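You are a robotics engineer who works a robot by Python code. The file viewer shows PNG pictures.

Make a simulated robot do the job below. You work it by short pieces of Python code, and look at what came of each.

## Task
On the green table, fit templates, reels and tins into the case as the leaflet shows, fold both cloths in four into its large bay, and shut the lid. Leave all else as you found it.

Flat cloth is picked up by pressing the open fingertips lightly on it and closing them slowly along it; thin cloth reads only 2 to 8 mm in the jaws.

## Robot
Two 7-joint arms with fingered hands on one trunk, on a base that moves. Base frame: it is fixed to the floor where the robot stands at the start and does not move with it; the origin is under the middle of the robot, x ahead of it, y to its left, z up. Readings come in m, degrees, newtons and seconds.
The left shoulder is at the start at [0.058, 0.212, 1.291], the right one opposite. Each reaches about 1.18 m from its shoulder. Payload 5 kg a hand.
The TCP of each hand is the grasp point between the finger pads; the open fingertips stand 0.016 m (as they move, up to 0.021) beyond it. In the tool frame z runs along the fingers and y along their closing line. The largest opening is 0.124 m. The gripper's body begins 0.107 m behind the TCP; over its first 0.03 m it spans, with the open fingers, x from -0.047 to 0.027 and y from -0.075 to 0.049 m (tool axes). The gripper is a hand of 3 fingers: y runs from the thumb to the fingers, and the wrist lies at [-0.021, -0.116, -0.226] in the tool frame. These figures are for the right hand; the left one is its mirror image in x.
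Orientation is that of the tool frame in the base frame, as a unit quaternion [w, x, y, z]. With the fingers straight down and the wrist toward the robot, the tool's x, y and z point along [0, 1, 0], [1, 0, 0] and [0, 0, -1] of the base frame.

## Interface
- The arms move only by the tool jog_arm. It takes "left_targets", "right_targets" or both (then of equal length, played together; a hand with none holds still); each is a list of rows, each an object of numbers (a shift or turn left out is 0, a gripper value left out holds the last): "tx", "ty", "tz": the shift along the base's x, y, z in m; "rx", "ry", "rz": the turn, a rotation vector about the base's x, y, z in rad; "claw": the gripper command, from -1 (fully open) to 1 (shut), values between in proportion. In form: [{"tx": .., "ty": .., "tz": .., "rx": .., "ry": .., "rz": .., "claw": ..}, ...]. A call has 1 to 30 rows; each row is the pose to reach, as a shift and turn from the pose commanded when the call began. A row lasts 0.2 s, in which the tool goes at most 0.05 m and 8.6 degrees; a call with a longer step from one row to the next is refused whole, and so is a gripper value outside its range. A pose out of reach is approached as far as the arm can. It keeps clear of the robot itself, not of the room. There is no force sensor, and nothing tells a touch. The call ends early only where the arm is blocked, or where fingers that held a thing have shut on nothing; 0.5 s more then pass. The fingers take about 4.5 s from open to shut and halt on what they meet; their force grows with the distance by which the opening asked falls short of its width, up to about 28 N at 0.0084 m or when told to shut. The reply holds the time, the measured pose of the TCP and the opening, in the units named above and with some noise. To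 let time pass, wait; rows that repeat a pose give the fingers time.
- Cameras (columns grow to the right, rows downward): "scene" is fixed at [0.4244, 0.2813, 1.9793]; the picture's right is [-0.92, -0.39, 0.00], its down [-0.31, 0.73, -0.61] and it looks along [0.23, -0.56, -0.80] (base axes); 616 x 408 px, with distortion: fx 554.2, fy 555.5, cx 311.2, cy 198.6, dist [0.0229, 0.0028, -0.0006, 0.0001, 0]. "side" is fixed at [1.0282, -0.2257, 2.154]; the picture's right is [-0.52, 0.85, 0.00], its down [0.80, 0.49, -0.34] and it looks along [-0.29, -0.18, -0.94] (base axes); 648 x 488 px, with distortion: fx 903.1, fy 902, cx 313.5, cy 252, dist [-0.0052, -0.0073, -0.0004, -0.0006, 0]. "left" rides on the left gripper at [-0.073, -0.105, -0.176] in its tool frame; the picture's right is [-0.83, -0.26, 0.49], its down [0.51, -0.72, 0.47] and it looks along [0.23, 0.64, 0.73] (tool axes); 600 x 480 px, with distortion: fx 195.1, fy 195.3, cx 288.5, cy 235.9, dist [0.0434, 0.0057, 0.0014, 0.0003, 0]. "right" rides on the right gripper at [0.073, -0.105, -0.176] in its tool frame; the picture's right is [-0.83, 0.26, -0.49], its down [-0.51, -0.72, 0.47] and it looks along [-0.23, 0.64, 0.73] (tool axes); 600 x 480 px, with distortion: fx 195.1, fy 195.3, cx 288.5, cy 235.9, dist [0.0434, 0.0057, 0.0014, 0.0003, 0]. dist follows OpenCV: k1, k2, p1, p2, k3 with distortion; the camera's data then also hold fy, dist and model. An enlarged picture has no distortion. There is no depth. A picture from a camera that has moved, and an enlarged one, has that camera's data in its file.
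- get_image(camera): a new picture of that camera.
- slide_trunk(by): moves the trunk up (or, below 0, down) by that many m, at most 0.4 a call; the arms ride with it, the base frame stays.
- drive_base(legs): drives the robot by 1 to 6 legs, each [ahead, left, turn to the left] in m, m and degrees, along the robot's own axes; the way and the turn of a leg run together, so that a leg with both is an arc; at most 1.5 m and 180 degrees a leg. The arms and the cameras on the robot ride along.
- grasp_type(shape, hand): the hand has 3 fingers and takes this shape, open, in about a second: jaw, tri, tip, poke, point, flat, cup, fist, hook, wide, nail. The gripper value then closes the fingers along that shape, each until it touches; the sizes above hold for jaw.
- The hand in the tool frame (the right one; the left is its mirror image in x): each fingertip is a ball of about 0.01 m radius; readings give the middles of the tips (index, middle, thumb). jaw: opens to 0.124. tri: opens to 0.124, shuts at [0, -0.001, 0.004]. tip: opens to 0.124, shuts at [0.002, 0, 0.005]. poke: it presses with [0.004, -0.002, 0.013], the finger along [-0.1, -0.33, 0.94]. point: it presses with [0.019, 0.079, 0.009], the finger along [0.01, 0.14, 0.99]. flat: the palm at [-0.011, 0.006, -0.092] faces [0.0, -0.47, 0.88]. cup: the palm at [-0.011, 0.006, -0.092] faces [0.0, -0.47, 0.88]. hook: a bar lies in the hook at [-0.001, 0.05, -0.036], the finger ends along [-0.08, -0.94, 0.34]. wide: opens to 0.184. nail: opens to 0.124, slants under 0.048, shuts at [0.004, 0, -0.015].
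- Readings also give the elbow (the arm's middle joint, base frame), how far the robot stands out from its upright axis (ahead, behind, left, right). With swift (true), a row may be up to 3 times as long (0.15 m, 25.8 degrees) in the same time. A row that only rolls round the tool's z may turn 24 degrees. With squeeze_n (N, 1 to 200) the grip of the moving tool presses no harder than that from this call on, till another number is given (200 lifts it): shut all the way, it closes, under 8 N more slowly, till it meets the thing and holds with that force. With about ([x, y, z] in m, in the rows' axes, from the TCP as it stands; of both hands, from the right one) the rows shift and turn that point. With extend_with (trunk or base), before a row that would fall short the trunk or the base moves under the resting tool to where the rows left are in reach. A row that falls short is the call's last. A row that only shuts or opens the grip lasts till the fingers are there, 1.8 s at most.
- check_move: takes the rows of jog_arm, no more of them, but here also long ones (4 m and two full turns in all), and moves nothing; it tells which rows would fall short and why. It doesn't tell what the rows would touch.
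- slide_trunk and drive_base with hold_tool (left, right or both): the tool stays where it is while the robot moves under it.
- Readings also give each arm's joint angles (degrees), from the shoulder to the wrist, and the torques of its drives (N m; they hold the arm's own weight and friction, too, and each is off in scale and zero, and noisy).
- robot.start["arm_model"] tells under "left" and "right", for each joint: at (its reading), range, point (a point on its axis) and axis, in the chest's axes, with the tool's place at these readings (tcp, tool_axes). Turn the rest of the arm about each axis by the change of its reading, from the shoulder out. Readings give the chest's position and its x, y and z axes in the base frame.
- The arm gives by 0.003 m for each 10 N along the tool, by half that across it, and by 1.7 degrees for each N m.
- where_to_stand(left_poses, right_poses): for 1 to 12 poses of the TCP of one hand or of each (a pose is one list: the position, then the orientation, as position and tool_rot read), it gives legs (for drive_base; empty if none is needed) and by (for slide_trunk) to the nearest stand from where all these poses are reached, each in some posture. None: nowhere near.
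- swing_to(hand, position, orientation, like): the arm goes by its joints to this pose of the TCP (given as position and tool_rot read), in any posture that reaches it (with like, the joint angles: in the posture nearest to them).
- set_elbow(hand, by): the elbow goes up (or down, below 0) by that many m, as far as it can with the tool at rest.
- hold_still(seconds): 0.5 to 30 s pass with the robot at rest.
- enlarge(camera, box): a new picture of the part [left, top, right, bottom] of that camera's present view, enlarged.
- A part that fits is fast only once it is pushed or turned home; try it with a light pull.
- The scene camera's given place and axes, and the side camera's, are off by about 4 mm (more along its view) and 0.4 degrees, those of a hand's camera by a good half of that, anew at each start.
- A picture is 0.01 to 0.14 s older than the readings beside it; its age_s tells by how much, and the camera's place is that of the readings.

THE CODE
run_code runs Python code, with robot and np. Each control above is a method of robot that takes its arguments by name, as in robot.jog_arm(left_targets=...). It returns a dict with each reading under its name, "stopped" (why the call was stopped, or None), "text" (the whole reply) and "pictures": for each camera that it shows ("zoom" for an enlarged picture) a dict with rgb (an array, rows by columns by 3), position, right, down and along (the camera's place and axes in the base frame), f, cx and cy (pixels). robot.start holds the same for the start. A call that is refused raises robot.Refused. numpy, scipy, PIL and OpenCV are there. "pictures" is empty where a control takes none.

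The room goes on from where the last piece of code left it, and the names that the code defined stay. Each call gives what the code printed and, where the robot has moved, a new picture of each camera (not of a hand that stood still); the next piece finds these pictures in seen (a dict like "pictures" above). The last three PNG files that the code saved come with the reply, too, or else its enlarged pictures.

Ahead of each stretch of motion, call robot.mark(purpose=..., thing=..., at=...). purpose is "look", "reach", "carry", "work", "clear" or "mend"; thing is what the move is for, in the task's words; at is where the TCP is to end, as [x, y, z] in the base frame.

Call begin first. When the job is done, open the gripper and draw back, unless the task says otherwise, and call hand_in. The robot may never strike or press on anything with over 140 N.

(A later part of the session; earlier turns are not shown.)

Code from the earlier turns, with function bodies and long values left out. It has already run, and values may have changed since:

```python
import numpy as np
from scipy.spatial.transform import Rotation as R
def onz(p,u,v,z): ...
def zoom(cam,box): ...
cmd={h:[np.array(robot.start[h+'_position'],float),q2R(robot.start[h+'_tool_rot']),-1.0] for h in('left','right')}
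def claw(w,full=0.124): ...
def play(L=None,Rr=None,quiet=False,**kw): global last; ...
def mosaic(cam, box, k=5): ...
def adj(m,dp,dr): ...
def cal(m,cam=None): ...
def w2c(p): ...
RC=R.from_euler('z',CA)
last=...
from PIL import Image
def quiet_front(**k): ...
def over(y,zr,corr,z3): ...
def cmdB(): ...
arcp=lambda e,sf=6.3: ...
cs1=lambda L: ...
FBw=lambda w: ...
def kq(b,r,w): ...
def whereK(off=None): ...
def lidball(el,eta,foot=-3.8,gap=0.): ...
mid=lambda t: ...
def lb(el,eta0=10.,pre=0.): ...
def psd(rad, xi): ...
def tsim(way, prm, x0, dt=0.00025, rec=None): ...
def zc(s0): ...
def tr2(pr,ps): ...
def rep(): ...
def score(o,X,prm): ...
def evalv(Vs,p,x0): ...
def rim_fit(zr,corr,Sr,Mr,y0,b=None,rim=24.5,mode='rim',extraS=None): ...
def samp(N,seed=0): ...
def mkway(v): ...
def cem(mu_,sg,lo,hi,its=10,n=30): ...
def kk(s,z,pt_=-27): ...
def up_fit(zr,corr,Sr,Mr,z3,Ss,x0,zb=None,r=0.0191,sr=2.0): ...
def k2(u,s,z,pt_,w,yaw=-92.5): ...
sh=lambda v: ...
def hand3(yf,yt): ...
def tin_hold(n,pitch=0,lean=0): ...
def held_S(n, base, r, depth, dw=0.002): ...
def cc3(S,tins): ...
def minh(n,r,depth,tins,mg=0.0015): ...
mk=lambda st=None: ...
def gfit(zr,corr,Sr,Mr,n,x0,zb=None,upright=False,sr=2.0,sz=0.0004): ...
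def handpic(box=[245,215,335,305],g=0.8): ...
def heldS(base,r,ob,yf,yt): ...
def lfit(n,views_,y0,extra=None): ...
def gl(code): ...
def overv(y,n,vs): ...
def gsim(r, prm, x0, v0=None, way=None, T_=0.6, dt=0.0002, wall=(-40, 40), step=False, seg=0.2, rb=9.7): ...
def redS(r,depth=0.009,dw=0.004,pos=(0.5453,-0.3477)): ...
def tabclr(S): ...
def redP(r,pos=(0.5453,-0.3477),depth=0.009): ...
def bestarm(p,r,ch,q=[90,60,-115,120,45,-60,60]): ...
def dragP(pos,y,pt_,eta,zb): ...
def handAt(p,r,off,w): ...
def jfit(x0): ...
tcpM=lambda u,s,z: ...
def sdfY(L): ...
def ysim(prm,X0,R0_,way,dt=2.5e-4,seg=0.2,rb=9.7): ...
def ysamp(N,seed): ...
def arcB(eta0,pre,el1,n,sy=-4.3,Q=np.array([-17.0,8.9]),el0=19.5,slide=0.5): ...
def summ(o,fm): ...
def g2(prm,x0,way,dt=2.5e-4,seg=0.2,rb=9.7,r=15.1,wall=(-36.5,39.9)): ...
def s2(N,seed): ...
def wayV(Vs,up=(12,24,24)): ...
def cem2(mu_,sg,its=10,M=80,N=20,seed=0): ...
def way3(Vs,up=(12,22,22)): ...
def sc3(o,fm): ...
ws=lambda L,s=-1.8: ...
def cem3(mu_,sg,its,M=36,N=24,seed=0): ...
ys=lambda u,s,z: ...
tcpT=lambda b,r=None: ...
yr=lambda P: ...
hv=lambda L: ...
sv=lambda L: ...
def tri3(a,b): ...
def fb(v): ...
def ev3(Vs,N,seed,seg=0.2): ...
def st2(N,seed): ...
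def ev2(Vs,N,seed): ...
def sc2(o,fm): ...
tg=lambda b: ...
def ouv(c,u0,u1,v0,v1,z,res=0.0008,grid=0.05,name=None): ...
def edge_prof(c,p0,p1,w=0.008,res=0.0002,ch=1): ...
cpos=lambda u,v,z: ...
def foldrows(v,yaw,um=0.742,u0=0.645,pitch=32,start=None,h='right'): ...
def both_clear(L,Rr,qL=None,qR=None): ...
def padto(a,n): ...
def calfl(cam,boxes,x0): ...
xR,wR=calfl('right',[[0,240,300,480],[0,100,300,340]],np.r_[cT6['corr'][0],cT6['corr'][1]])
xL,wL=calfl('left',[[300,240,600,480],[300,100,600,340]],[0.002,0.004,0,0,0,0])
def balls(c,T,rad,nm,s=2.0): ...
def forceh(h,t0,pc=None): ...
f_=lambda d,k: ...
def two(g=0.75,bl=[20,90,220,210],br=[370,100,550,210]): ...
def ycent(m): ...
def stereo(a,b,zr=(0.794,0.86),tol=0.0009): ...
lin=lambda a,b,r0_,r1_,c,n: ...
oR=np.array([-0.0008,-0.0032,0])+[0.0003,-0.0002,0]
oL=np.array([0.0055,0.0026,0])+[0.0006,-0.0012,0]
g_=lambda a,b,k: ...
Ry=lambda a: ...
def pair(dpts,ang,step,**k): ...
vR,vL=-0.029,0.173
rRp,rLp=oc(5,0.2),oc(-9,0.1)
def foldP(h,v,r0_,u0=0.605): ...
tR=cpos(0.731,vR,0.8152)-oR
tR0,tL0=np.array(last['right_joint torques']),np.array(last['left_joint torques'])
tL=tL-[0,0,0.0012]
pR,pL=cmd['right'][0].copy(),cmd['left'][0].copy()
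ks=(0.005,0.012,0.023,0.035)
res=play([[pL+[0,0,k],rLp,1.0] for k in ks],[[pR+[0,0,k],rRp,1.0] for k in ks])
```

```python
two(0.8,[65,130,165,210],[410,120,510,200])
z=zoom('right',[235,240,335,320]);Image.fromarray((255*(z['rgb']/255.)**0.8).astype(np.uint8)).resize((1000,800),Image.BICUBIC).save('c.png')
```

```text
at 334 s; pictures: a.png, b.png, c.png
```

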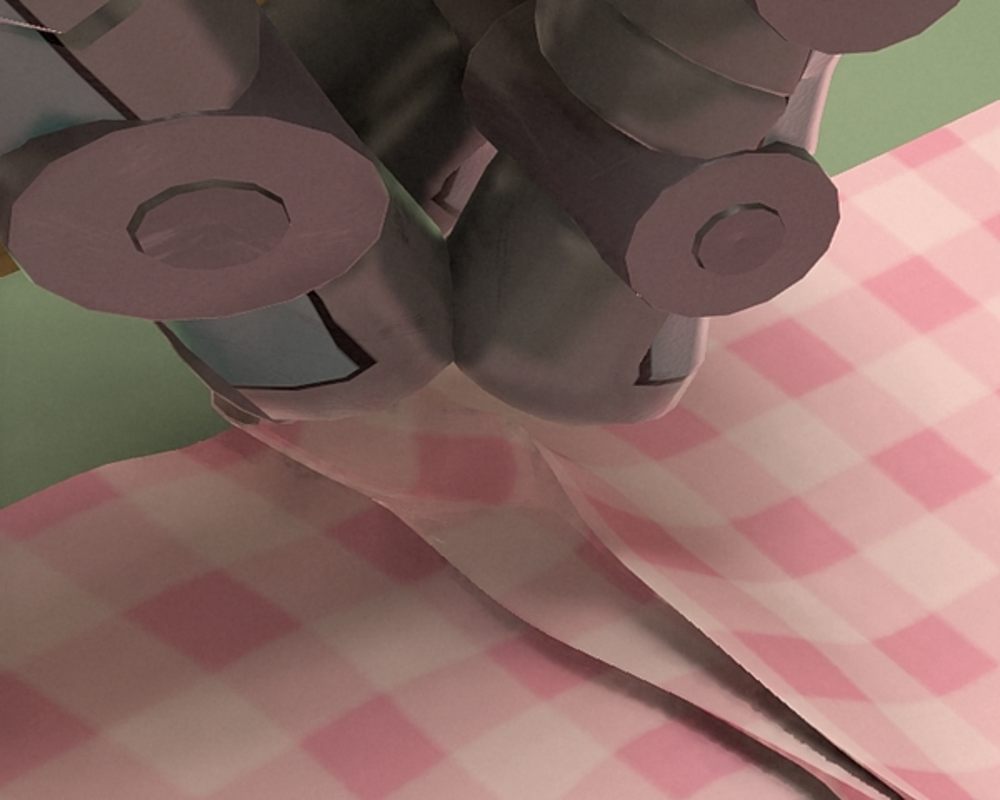

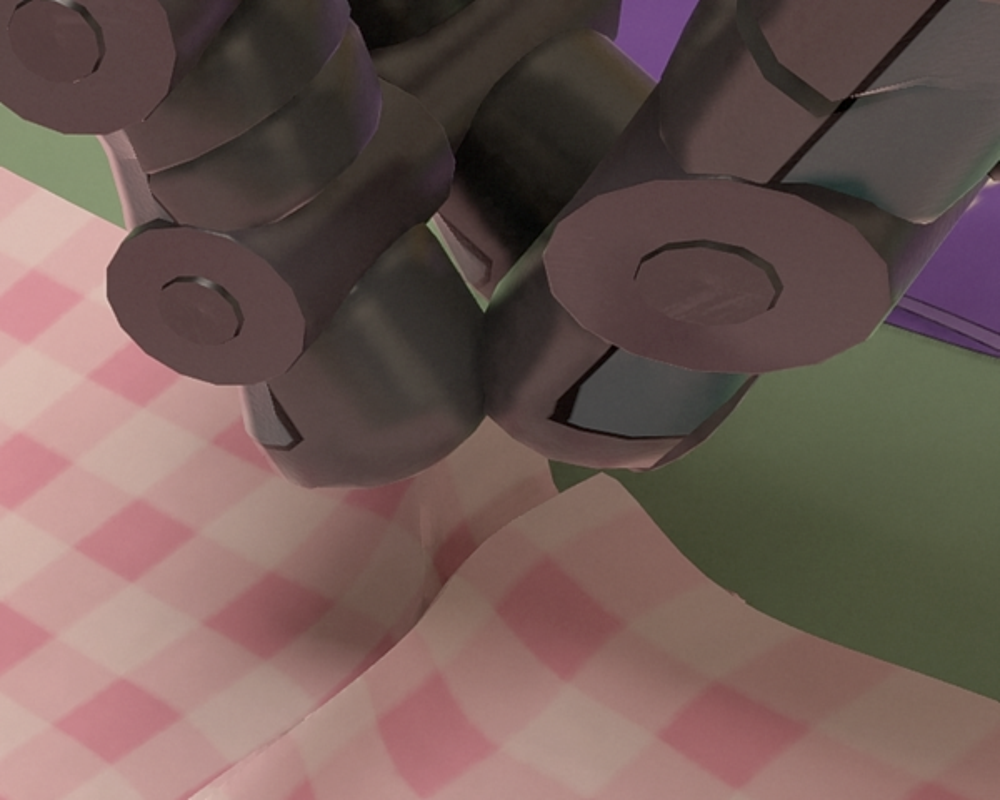

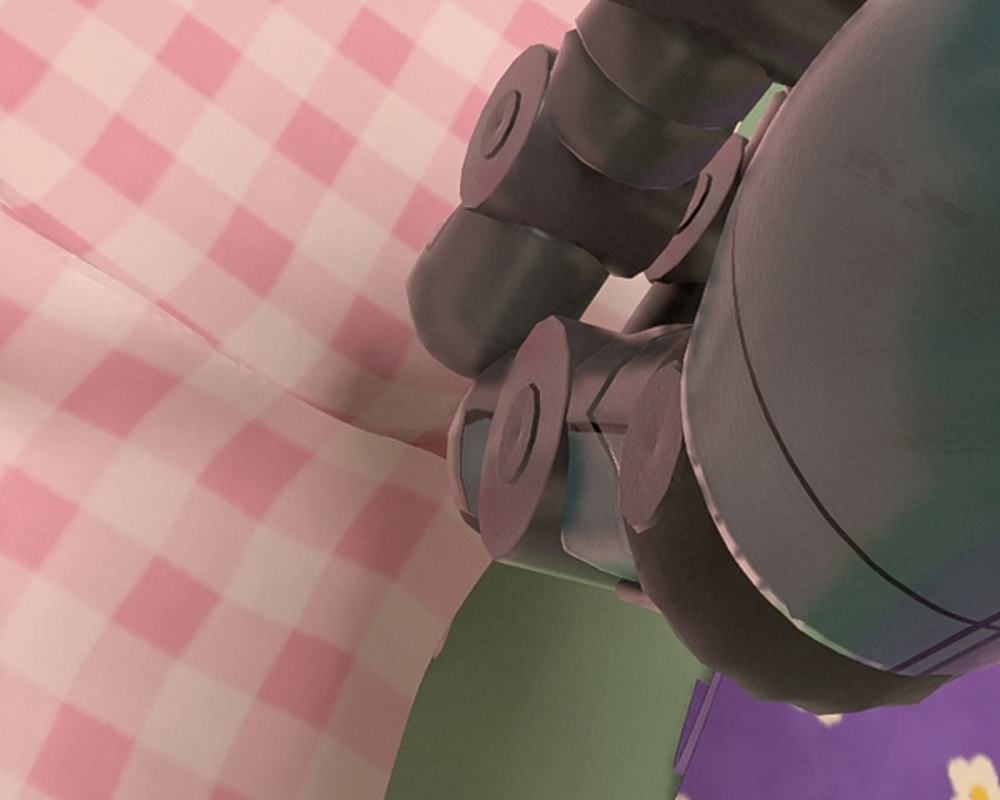

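```python
mR=adj(mosaic('right',(0,120,330,440),4),xR[:3],xR[3:]);mL=adj(mosaic('left',(270,120,600,440),4),xL[:3],xL[3:])
a=ouv(mR,0.66,0.81,-0.09,0.24,0.7975,res=0.0003,grid=0.02);b=ouv(mL,0.66,0.81,-0.09,0.24,0.7975,res=0.0003,grid=0.02)
Image.fromarray(np.vstack([a,b])).save('a.png')
zq=adj(zoom('left',[410,120,510,200]),xL[:3],xL[3:]);zl=adj(zoom('right',[65,130,165,210]),xR[:3],xR[3:])
for c,p in((zq,(605,472)),(zq,(745,600)),(zq,(550,470)),(zl,(212,395)),(zl,(375,497)),(zl,(150,462))):
    q=(np.array(p)+0.5)*0.6-0.5;print(p,[w2c(onz(c,*q,z))[:2].round(3).tolist() for z in(0.798,0.81,0.822,0.834)])
```

```text
(605, 472) [[0.74, -0.053], [0.733, -0.043], [0.727, -0.034], [0.72, -0.025]]
(745, 600) [[0.718, -0.045], [0.713, -0.037], [0.708, -0.028], [0.702, -0.019]]
(550, 470) [[0.744, -0.05], [0.737, -0.041], [0.73, -0.032], [0.724, -0.023]]
(212, 395) [[0.732, 0.202], [0.726, 0.193], [0.72, 0.184], [0.714, 0.176]]
(375, 497) [[0.732, 0.185], [0.726, 0.177], [0.72, 0.169], [0.714, 0.161]]
(150, 462) [[0.722, 0.199], [0.717, 0.19], [0.711, 0.181], [0.706, 0.173]]
at 334 s; pictures: a.png
```

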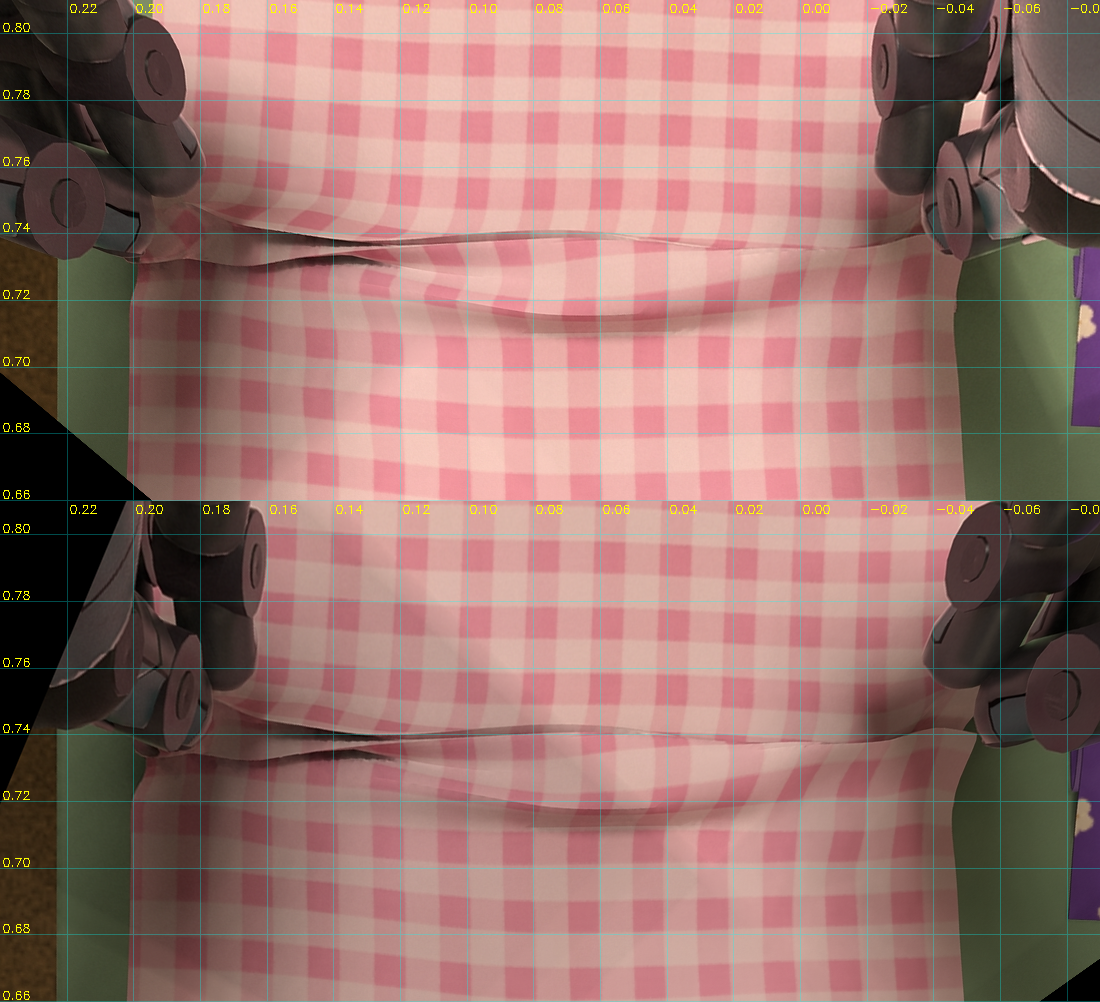

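```python
tR=cpos(0.734,vR+0.004,0.8160)-oR;tL=cpos(0.737,vL+0.001,0.8120)-oL
pR,pL=cmd['right'][0].copy(),cmd['left'][0].copy();ks=(0.1,0.25,0.45,0.65,0.82,0.94,1)
robot.mark(purpose='mend',thing='pink cloth',at=[float(x) for x in tR])
res=play([[g_(pL,tL,k),rLp,claw(0.03)] for k in ks],[[g_(pR,tR,k),rRp,claw(0.03)] for k in ks])
forceh('right',tR0);forceh('left',tL0)
res=play([[tL,rLp,claw(0.066)]],[[tR,rRp,claw(0.066)]]);print(last['right_fingertips'],last['left_fingertips'])
zoom('right',[20,90,220,210]);two(0.9,[20,100,280,308],[310,100,570,308])
```

```text
left pos [0.7189 0.2168 0.8148] err [ 0.0004 -0.0017  0.0028] rot err [-0.3 -0.2 -0.1] open 0.0294 elbow [0.4792, 0.656, 1.1621] q [71.5, 31.8, -96.2, 103.7, 22.7, -67.6, 83.7]
right pos [0.7339 0.0243 0.8167] err [-0.0007 -0.0002  0.0007] rot err [-0.1 -0.4 -0.1] open 0.0318 elbow [0.4202, -0.3382, 1.2638] q [83.7, 50.7, -111.1, 106.1, 26.0, -46.6, 80.3]
t 336.2 stopped None
right force on hand (u,v,z) [ 1.5 -0.4  7.4] res [-0.5  0.6 -0.2  0.3 -0.3  0.1  0.1]
left force on hand (u,v,z) [ 3.4 -1.   7.3] res [ 1.3  0.6 -0.6 -0.3  0.3  0.2 -0.1]
left pos [0.7195 0.2165 0.8139] err [ 0.001  -0.002   0.0019] rot err [-0.2 -0.4 -0.1] open 0.0479 elbow [0.479, 0.6559, 1.161] q [71.5, 31.8, -96.2, 103.7, 22.3, -67.7, 83.9]
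right pos [0.7341 0.0246 0.8162] err [-0.0005  0.0001  0.0002] rot err [-0.1 -0.2 -0.1] open 0.0462 elbow [0.4198, -0.338, 1.263] q [83.8, 50.7, -111.1, 106.2, 26.1, -46.7, 80.3]
t 338.0 stopped None
[[0.0085, 0.032, 0.0035], [-0.016, 0.0313, 0.0037], [0.001, -0.028, 0.0026]] [[-0.0079, 0.0336, 0.0041], [0.0168, 0.0336, 0.0034], [-0.0013, -0.027, 0.0022]]
at 338 s; pictures: scene, right, left, side, a.png, b.png
```

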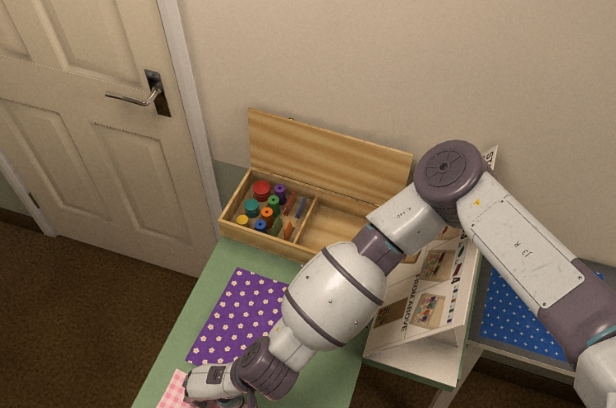

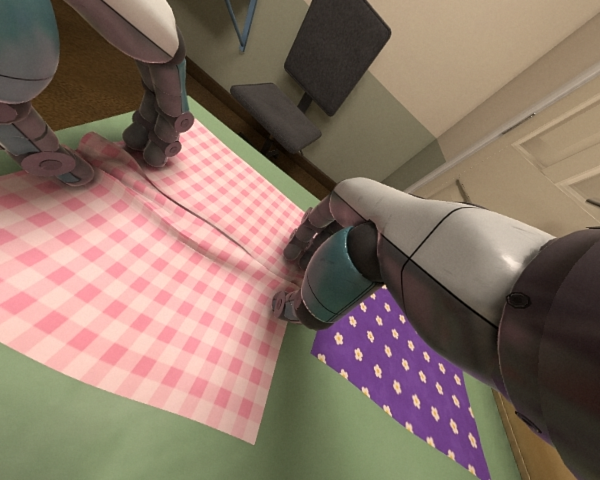

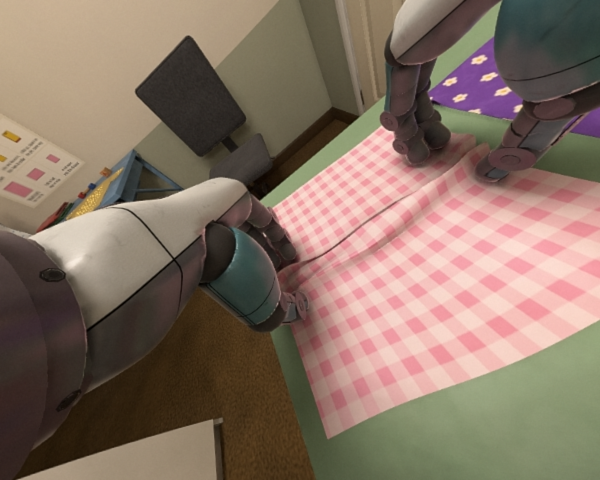

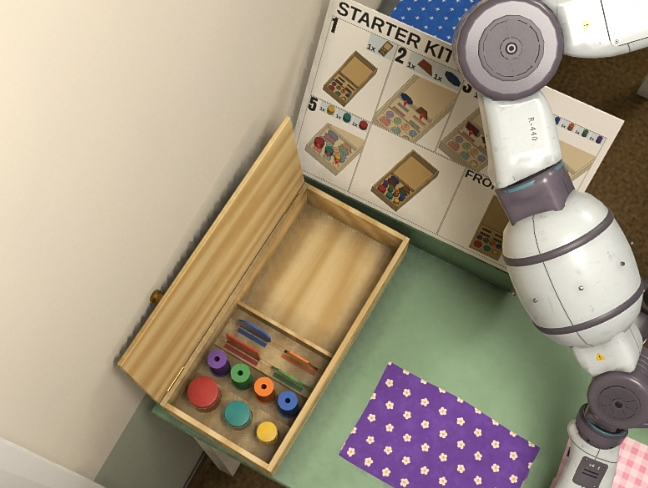

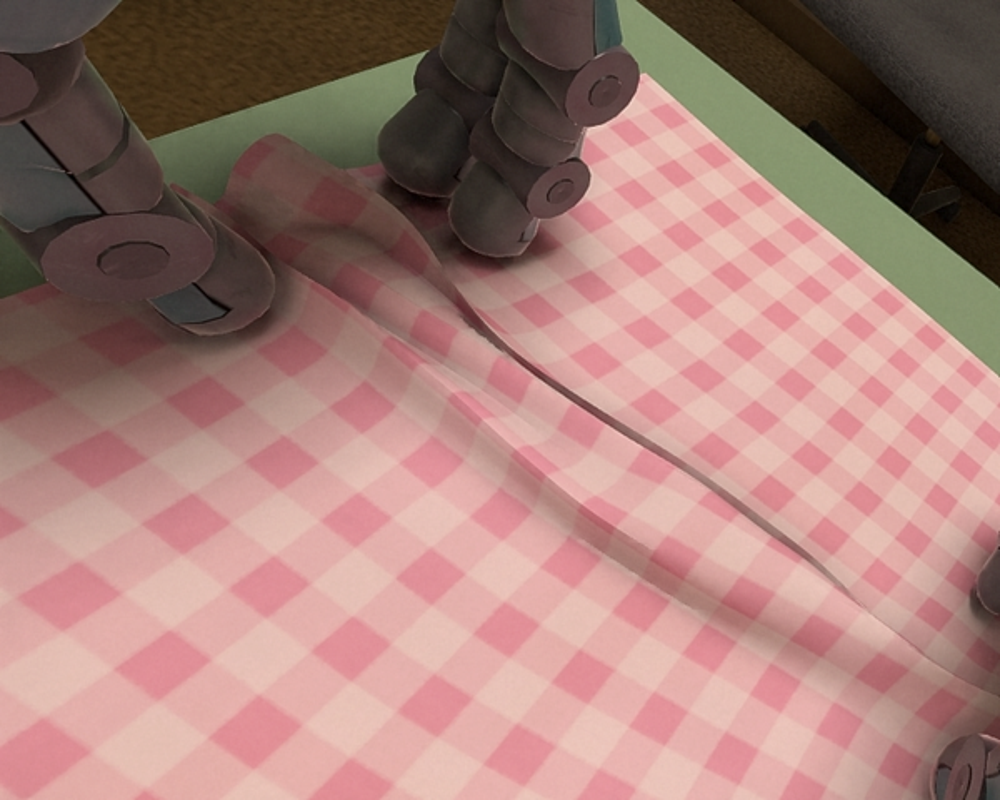

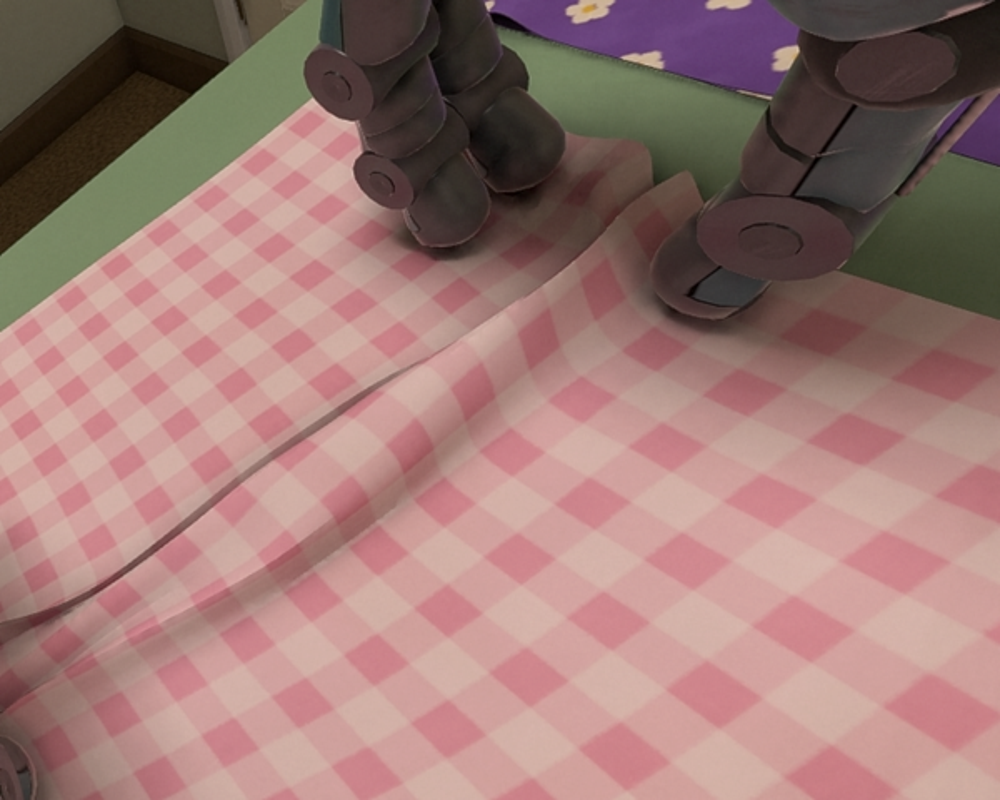

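```python
tR1,tL1=tR+[0,0,0.0010],tL+[0,0,0.0013]
res=play([[tL1,rLp,claw(0.078)]]*4,[[tR1,rRp,claw(0.078)]]*4)
forceh('right',tR0);forceh('left',tL0);print(last['right_fingertips'],last['left_fingertips'])
zoom('right',[20,90,220,210]);zoom('left',[20,90,220,210]);two(0.9,[10,100,280,316],[310,100,580,316])
```

```text
left pos [0.7187 0.2167 0.8142] err [ 0.0002 -0.0018  0.0009] rot err [-0.1 -0.2 -0.1] open 0.0756 elbow [0.4799, 0.6562, 1.161] q [71.6, 31.8, -96.2, 103.9, 22.6, -67.9, 83.7]
right pos [0.7346 0.0241 0.8171] err [-0.     -0.0004  0.0001] rot err [-0.2 -0.5 -0.1] open 0.078 elbow [0.4219, -0.338, 1.2659] q [84.5, 50.6, -112.0, 106.4, 25.6, -46.7, 81.1]
t 339.6 stopped None
right force on hand (u,v,z) [-1.6 -0.6  6. ] res [ 0.1 -0.3 -0.6  0.3 -0.2 -0.1  0. ]
left force on hand (u,v,z) [-2.5  1.6  5.4] res [-0.2  0.1 -0.5  0.2 -0.2  0.  -0.3]
[[0.0083, 0.0469, 0.0055], [-0.0163, 0.0508, 0.0049], [-0.0005, -0.0461, 0.0038]] [[-0.0081, 0.0439, 0.0045], [0.0159, 0.0494, 0.0034], [0.0003, -0.0489, 0.0039]]
at 340 s; pictures: scene, right, left, side, a.png, b.png
```

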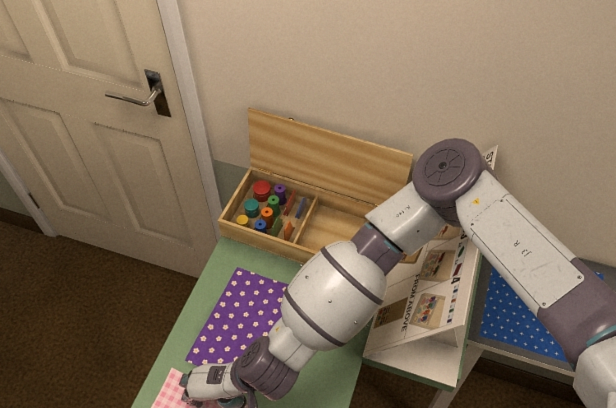

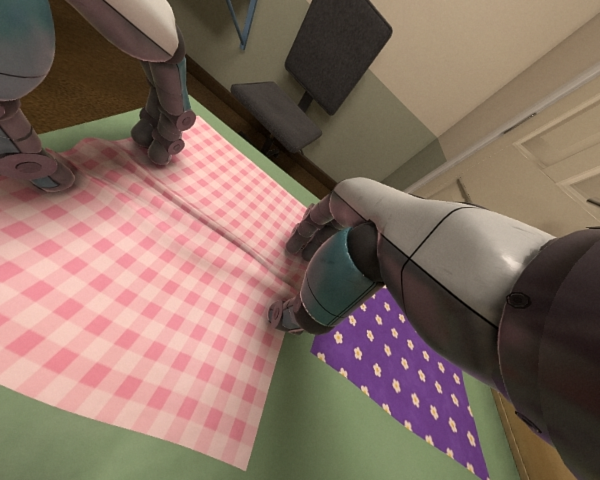

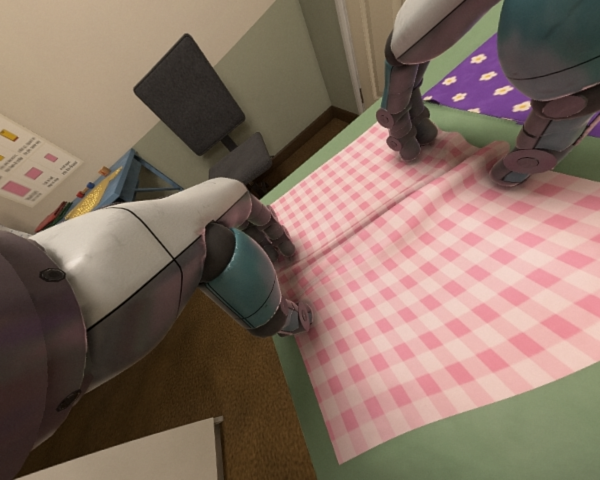

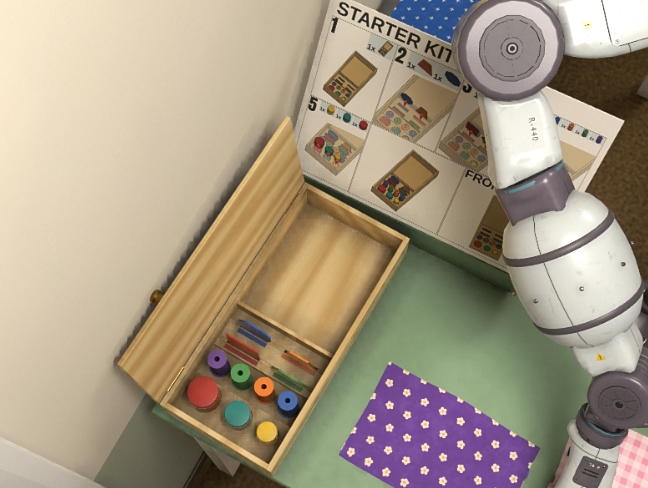

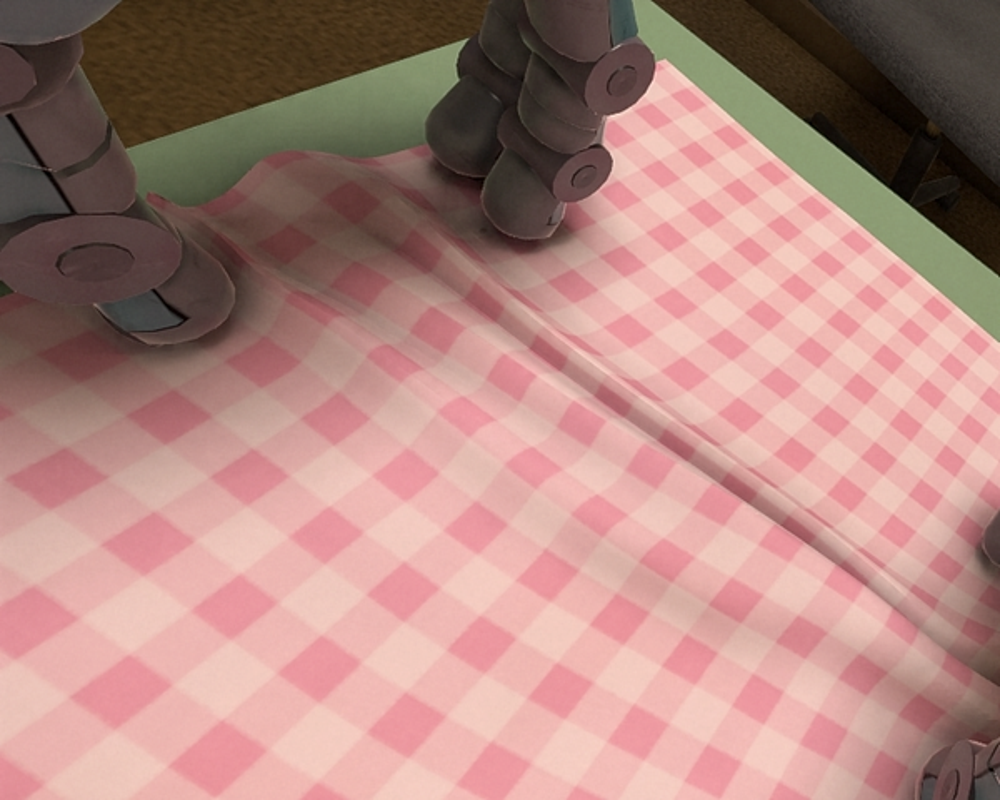

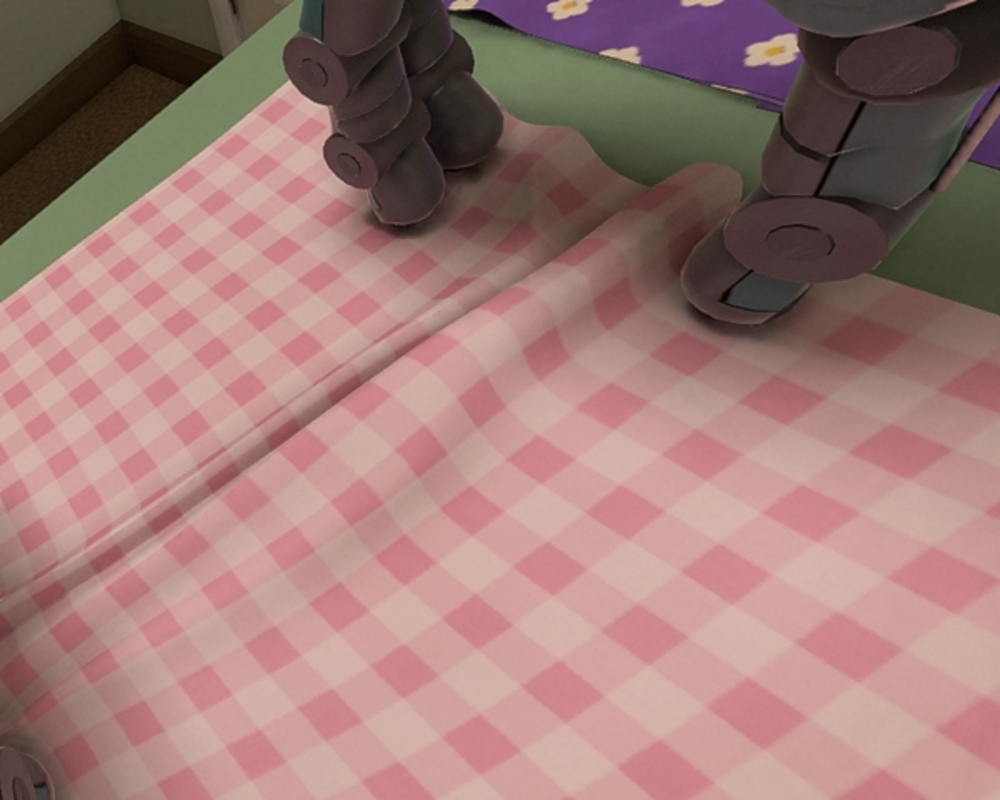

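```python
mR=adj(mosaic('right',(0,100,330,480),4),xR[:3],xR[3:]);mL=adj(mosaic('left',(270,100,600,480),4),xL[:3],xL[3:])
a=ouv(mR,0.57,0.91,-0.08,0.23,0.7975,res=0.0004,grid=0.02);b=ouv(mL,0.57,0.91,-0.08,0.23,0.7975,res=0.0004,grid=0.02)
Image.fromarray(np.hstack([a,b])).save('c.png');two(0.8,[40,125,170,229],[400,110,530,214])
```

```text
at 340 s; pictures: c.png, a.png, b.png
```

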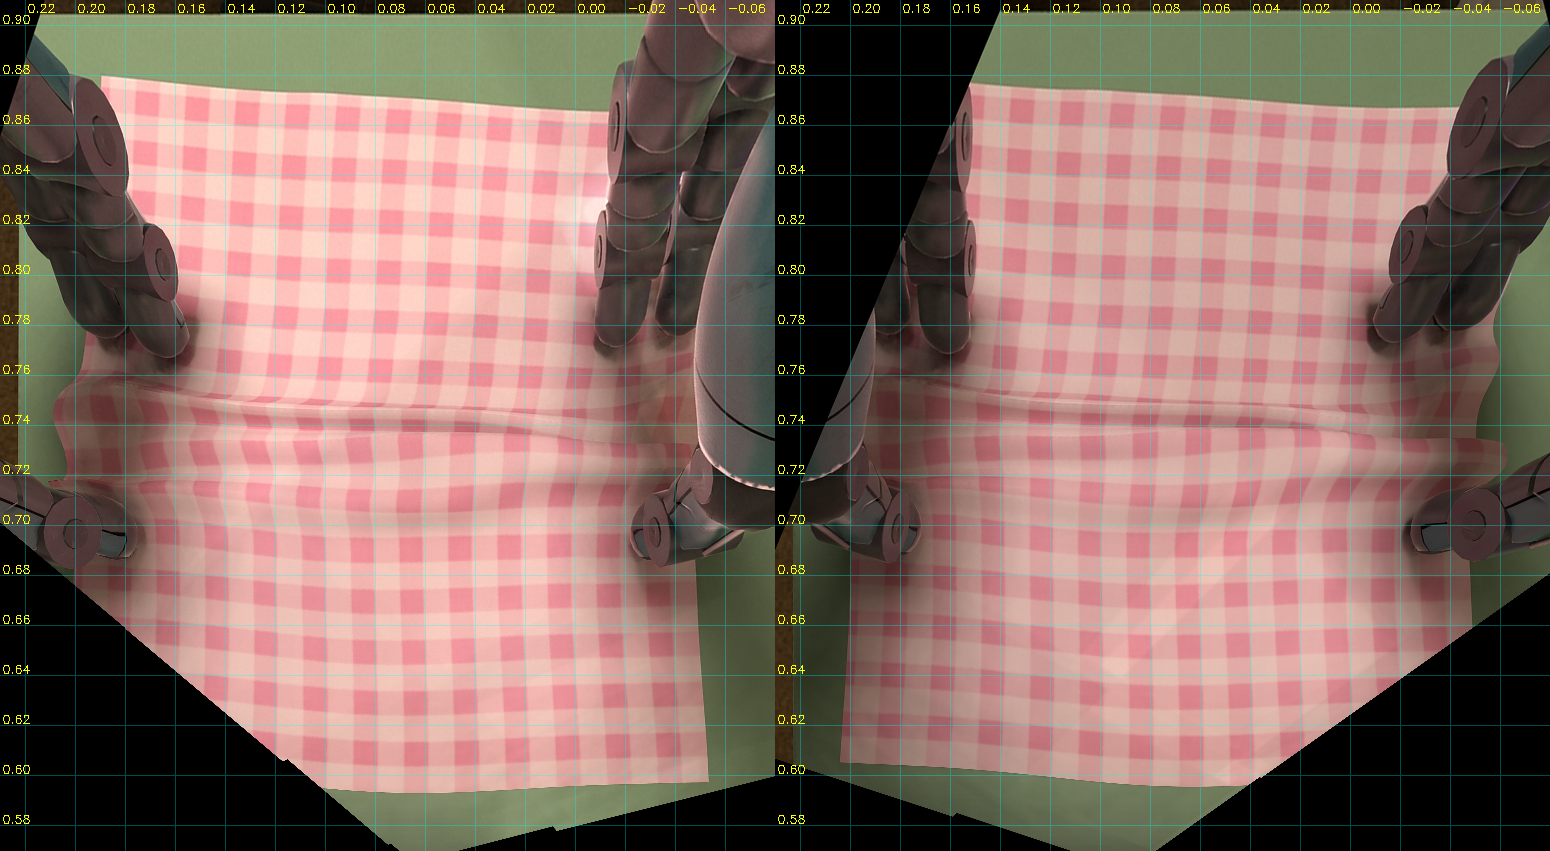

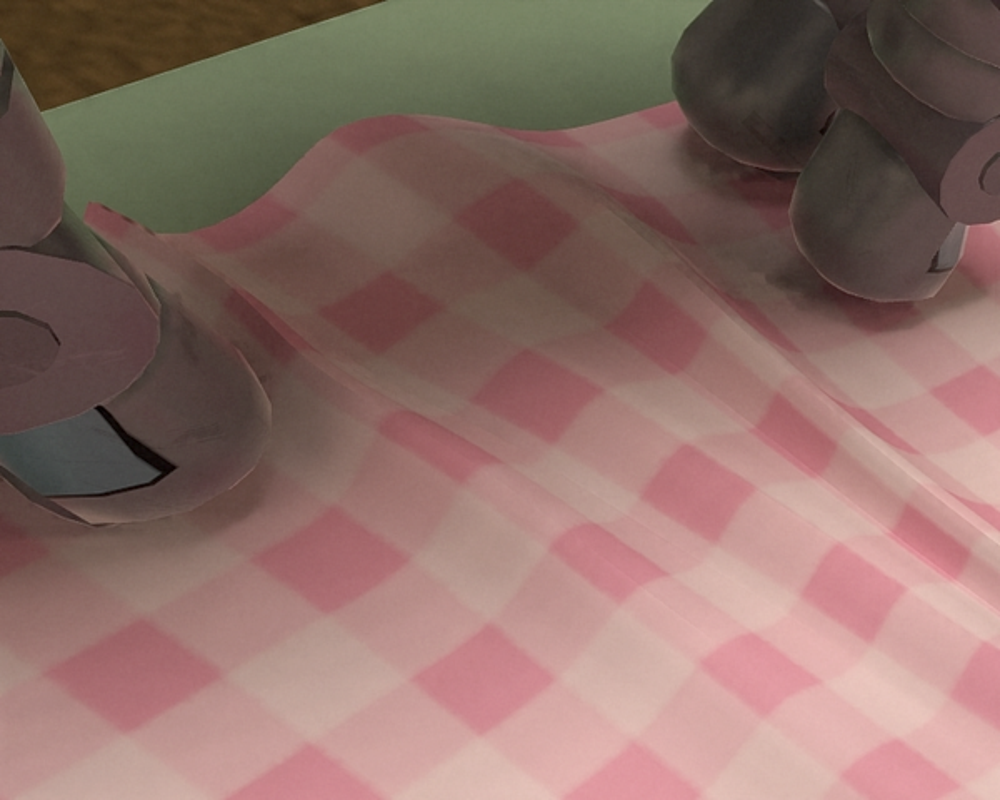

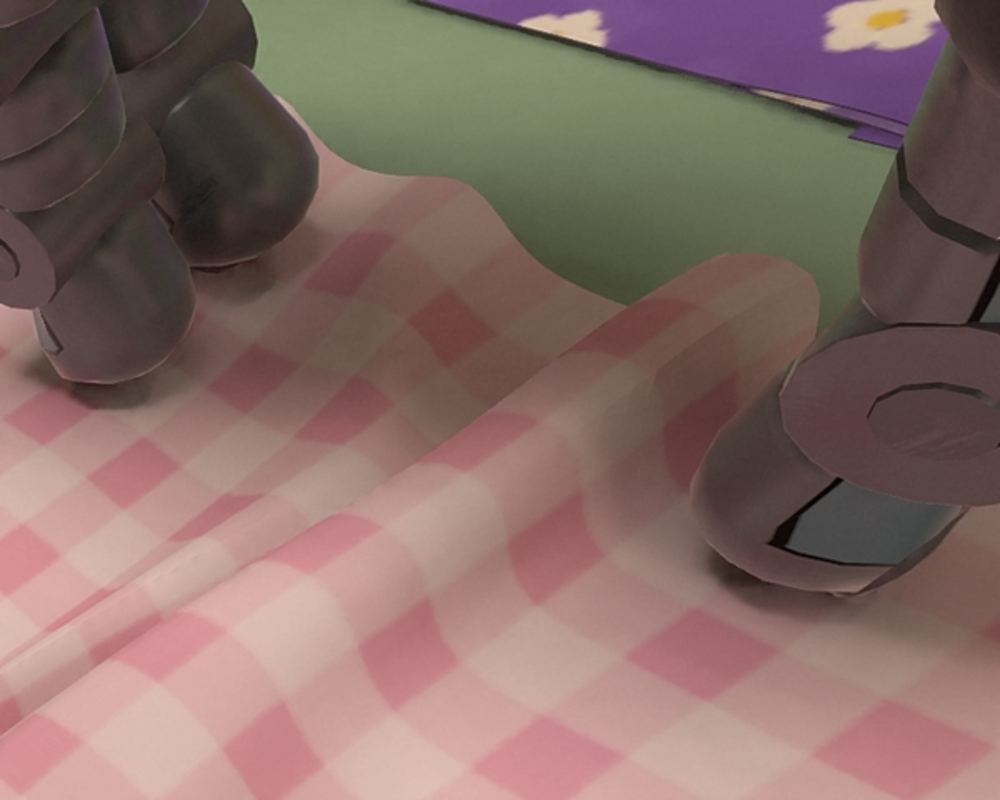

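```python
print(last['text'][:1500])
zoom('side',[0,0,648,488])
two()
c=cal(robot.get_image(camera='scene')['pictures']['scene'],'scene')
ouv(c,0.5,0.95,-0.40,0.26,0.80,res=0.0007,name='c.png');
```

```text
t: 339.6
left_position: [0.7187, 0.2167, 0.8142]
left_tool_rot: [0.001, 0.74, 0.672, 0.0]
left_opening: 0.0756
left_shape: jaw
left_fingertips: [[-0.0081, 0.0439, 0.0045], [0.0159, 0.0494, 0.0034], [0.0003, -0.0489, 0.0039]]
left_joint angles: [71.6, 31.8, -96.2, 103.9, 22.6, -67.9, 83.7]
left_joint torques: [25.19, -2.48, 13.93, 3.04, -1.47, 0.55, 0.46]
left_elbow: [0.4799, 0.6562, 1.161]
right_position: [0.7346, 0.0241, 0.8171]
right_tool_rot: [0.003, 0.653, 0.758, 0.0]
right_opening: 0.078
right_shape: jaw
right_fingertips: [[0.0083, 0.0469, 0.0055], [-0.0163, 0.0508, 0.0049], [-0.0005, -0.0461, 0.0038]]
right_joint angles: [84.5, 50.6, -112.0, 106.4, 25.6, -46.7, 81.1]
right_joint torques: [30.59, 2.37, 13.07, 3.21, -0.53, 0.12, -0.08]
right_elbow: [0.4219, -0.338, 1.2659]
left joints allow a turn about the tool's z of: [60.0, -110.0]
right joints allow a turn about the tool's z of: [130.0, -40.0]
trunk travel left (down, up): [-0.55, 0.013]
robot x, y, heading: [0.089, 0.2242, -0.2]
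stands out: [0.73, 0.26, 0.51, 0.65]
chest position: [0.087, 0.2227, 1.3707]
chest axes: [[0.9848, 0.0004, -0.1739], [-0.0005, 1.0, -0.0001], [0.1739, 0.0001, 0.9848]]
at 340 s; pictures: a.png, b.png, c.png
```

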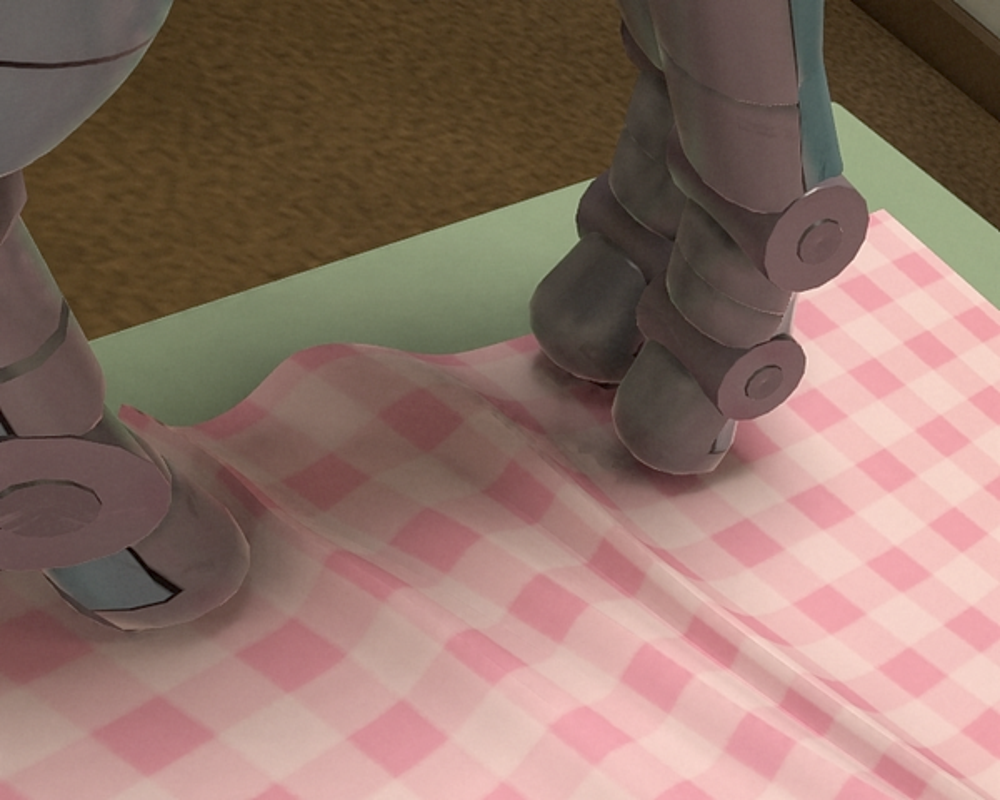

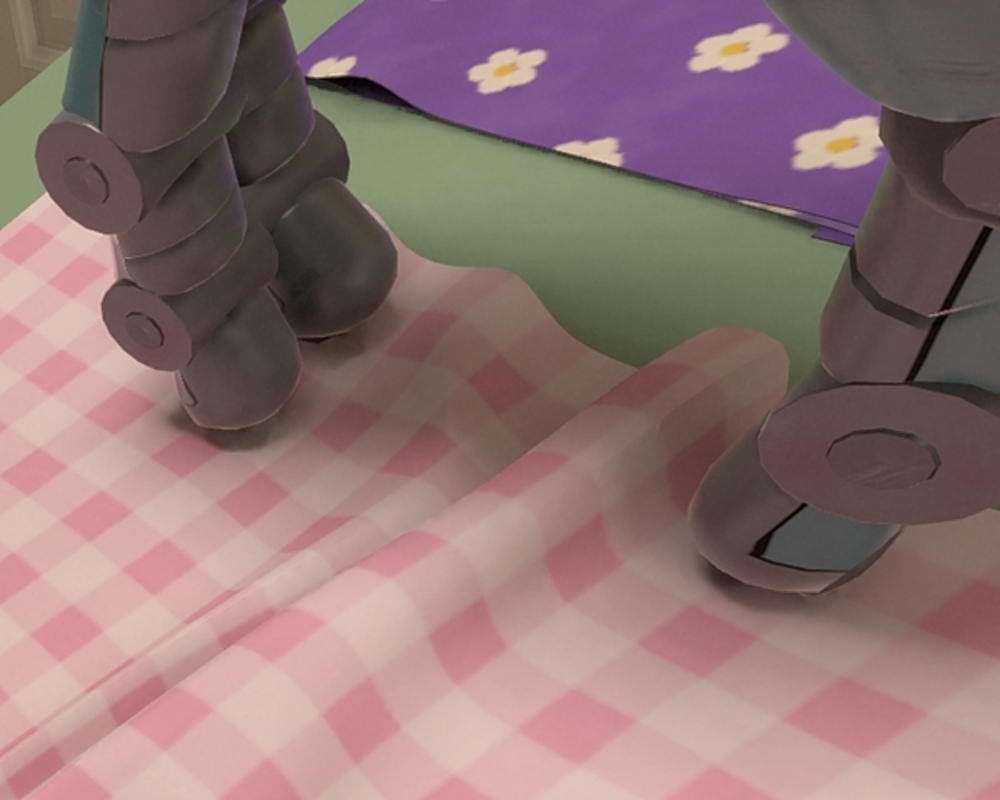

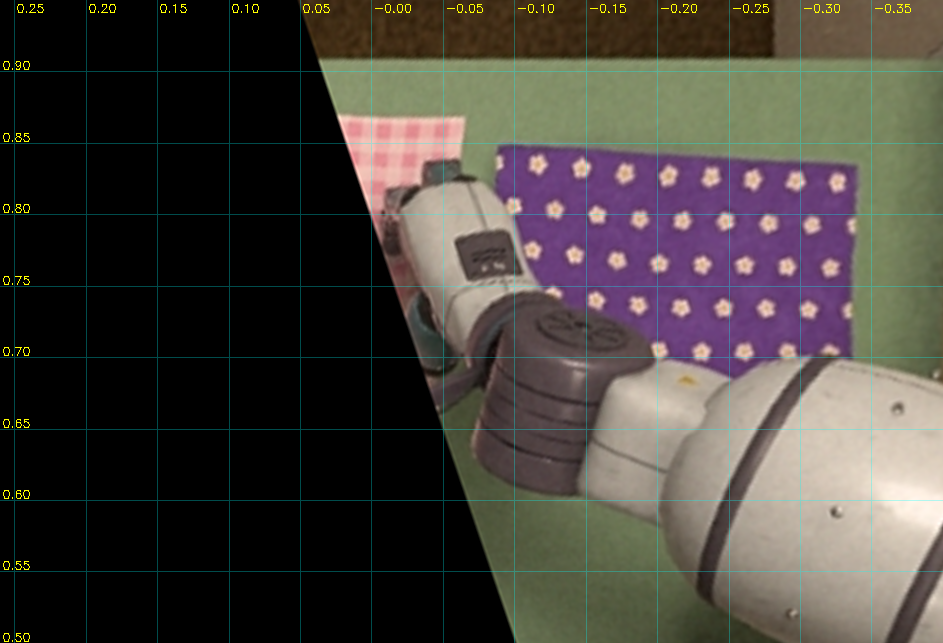

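```python
print(oR,oL)
tR2=cpos(0.732,-0.025,0.816)-oR; tL2=cpos(0.7395,0.174,0.8128)-oL
print(tR2,tL2,tR1,tL1)
robot.mark(purpose='mend',thing='pink cloth',at=[float(x) for x in tR2])
P={}
for h,t,r in(('left',tL2,rLp),('right',tR2,rRp)):
    p=cmd[h][0];c0=cmd[h][2];c1=claw(0.030)
    up=np.array([0,0,1.])
    P[h]=[[p+up*0.006,r,c0],[p+up*0.012,r,c1]]+[[p+(t-p)*k+up*(0.012+0.003*np.sin(np.pi*k)),r,c1] for k in np.arange(1,8)/7]+[[t+up*d,r,c1] for d in(0.008,0.004,0.0015,0)]
play(P['left'],P['right'])
forceh('right',tR0);forceh('left',tL0)
for h in('left','right'):
    rr=R.from_quat(np.roll(last[h+'_tool_rot'],-1));print(h,np.degrees(RC.inv().apply((rr*cmd[h][1].inv()).as_rotvec())).round(2),(np.array(last[h+'_position'])-cmd[h][0]).round(4),last[h+'_fingertips'])
zoom('side',[0,0,648,488])
two()
```

```text
[-0.0005 -0.0034  0.    ] [0.0061 0.0014 0.    ]
[0.7326 0.0244 0.816 ] [0.721  0.2187 0.8128] [0.7346 0.0245 0.817 ] [0.7185 0.2185 0.8133]
STOPPED stopped in row 7 (right hand): the held thing left the tool; the commanded pose is now the measured one
t: 341.8
left_position: [0.7206, 0.2173, 0.8272]
left_tool_rot: [0.0, 0.74, 0.673, -0.001]
left_opening: 0.0325
left_shape: jaw
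left_fingertips: [[-0.0082, 0.0249, 0.0049], [0.0155, 0.0251, 0.0045], [0.0001, -0.0274, 0.005]]
left_joint angles: [72.3, 32.2, -95.4, 104.8, 23.8, -68.8, 83.0]
left_joint torques: [26.59, -2.8, 15.48, 4.86, -1.29, 0.64, 0.66]
left_elbow: [0.481, 0.6592, 1.1659]
right_position: [0.7337, 0.0247, 0.8292]
right_tool_rot: [0.002, 0.653, 0.758, -0.002]
right_opening: 0.0339
right_shape: jaw
right_fingertips: [[0.0079, 0.0251, 0.0054], [-0.0155, 0.028, 0.0038], [0.0001, -0.0262, 0.003]]
right_joint angles: [85.5, 51.3, -111.7, 107.6, 27.0, -47.4, 80.1]
right_joint torques: [32.71, 2.91, 15.41, 3.3, -0.7, 0.14, -0.09]
right_elbow: [0.42, -0.341, 1.272]
left joints allow a turn about the tool's z of: [60.0, -110.0]
right joints allow a turn about the tool's z of: [120.0, -40.0]
trunk travel left (down, up): [-0.55, 0.014]
robot x, y, heading: [0.0889, 0.2242, -0.2]
stands out: [0.72, 0.26, 0.51, 0.66]
chest position: [0.0882, 0.2229, 1.3703]
chest axes: [[0.9846, 0.0004, -0.1749], [-0.0005, 1.0, -0.0001], [0.1749, 0.0002, 0.9846]]
stopped in row 7 (right hand): the held thing left the tool; the commanded pose is now the measured one
left pos [0.7206 0.2173 0.8272] err [-0.0004 -0.0014  0.0144] rot err [-0.1 -0.  -0. ] open 0.0325 elbow [0.481, 0.6592, 1.1659] q [72.3, 32.2, -95.4, 104.8, 23.8, -68.8, 83.0]
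right pos [0.7337 0.0247 0.8292] err [0.0011 0.0003 0.0132] rot err [-0.3 -0.2 -0.1] open 0.0339 elbow [0.42, -0.341, 1.272] q [85.5, 51.3, -111.7, 107.6, 27.0, -47.4, 80.1]
t 341.8 stopped stopped in row 7 (right hand): the held thing left the tool; the commanded pose is now the measured one
right force on hand (u,v,z) [-1.4 -0.   2.1] res [-0.1 -0.2  0.   0.1 -0.1 -0.1  0. ]
left force on hand (u,v,z) [0.2 1.  0.7] res [-0.2  0.4 -0.1  0.2 -0.1  0.1 -0.1]
left [-0.09 -0.01 -0.03] [-0.0004 -0.0014  0.0144] [[-0.0082, 0.0249, 0.0049], [0.0155, 0.0251, 0.0045], [0.0001, -0.0274, 0.005]]
right [-0.31 -0.2  -0.09] [0.0011 0.0003 0.0132] [[0.0079, 0.0251, 0.0054], [-0.0155, 0.028, 0.0038], [0.0001, -0.0262, 0.003]]
at 342 s; pictures: scene, right, left, side, a.png, b.png
```

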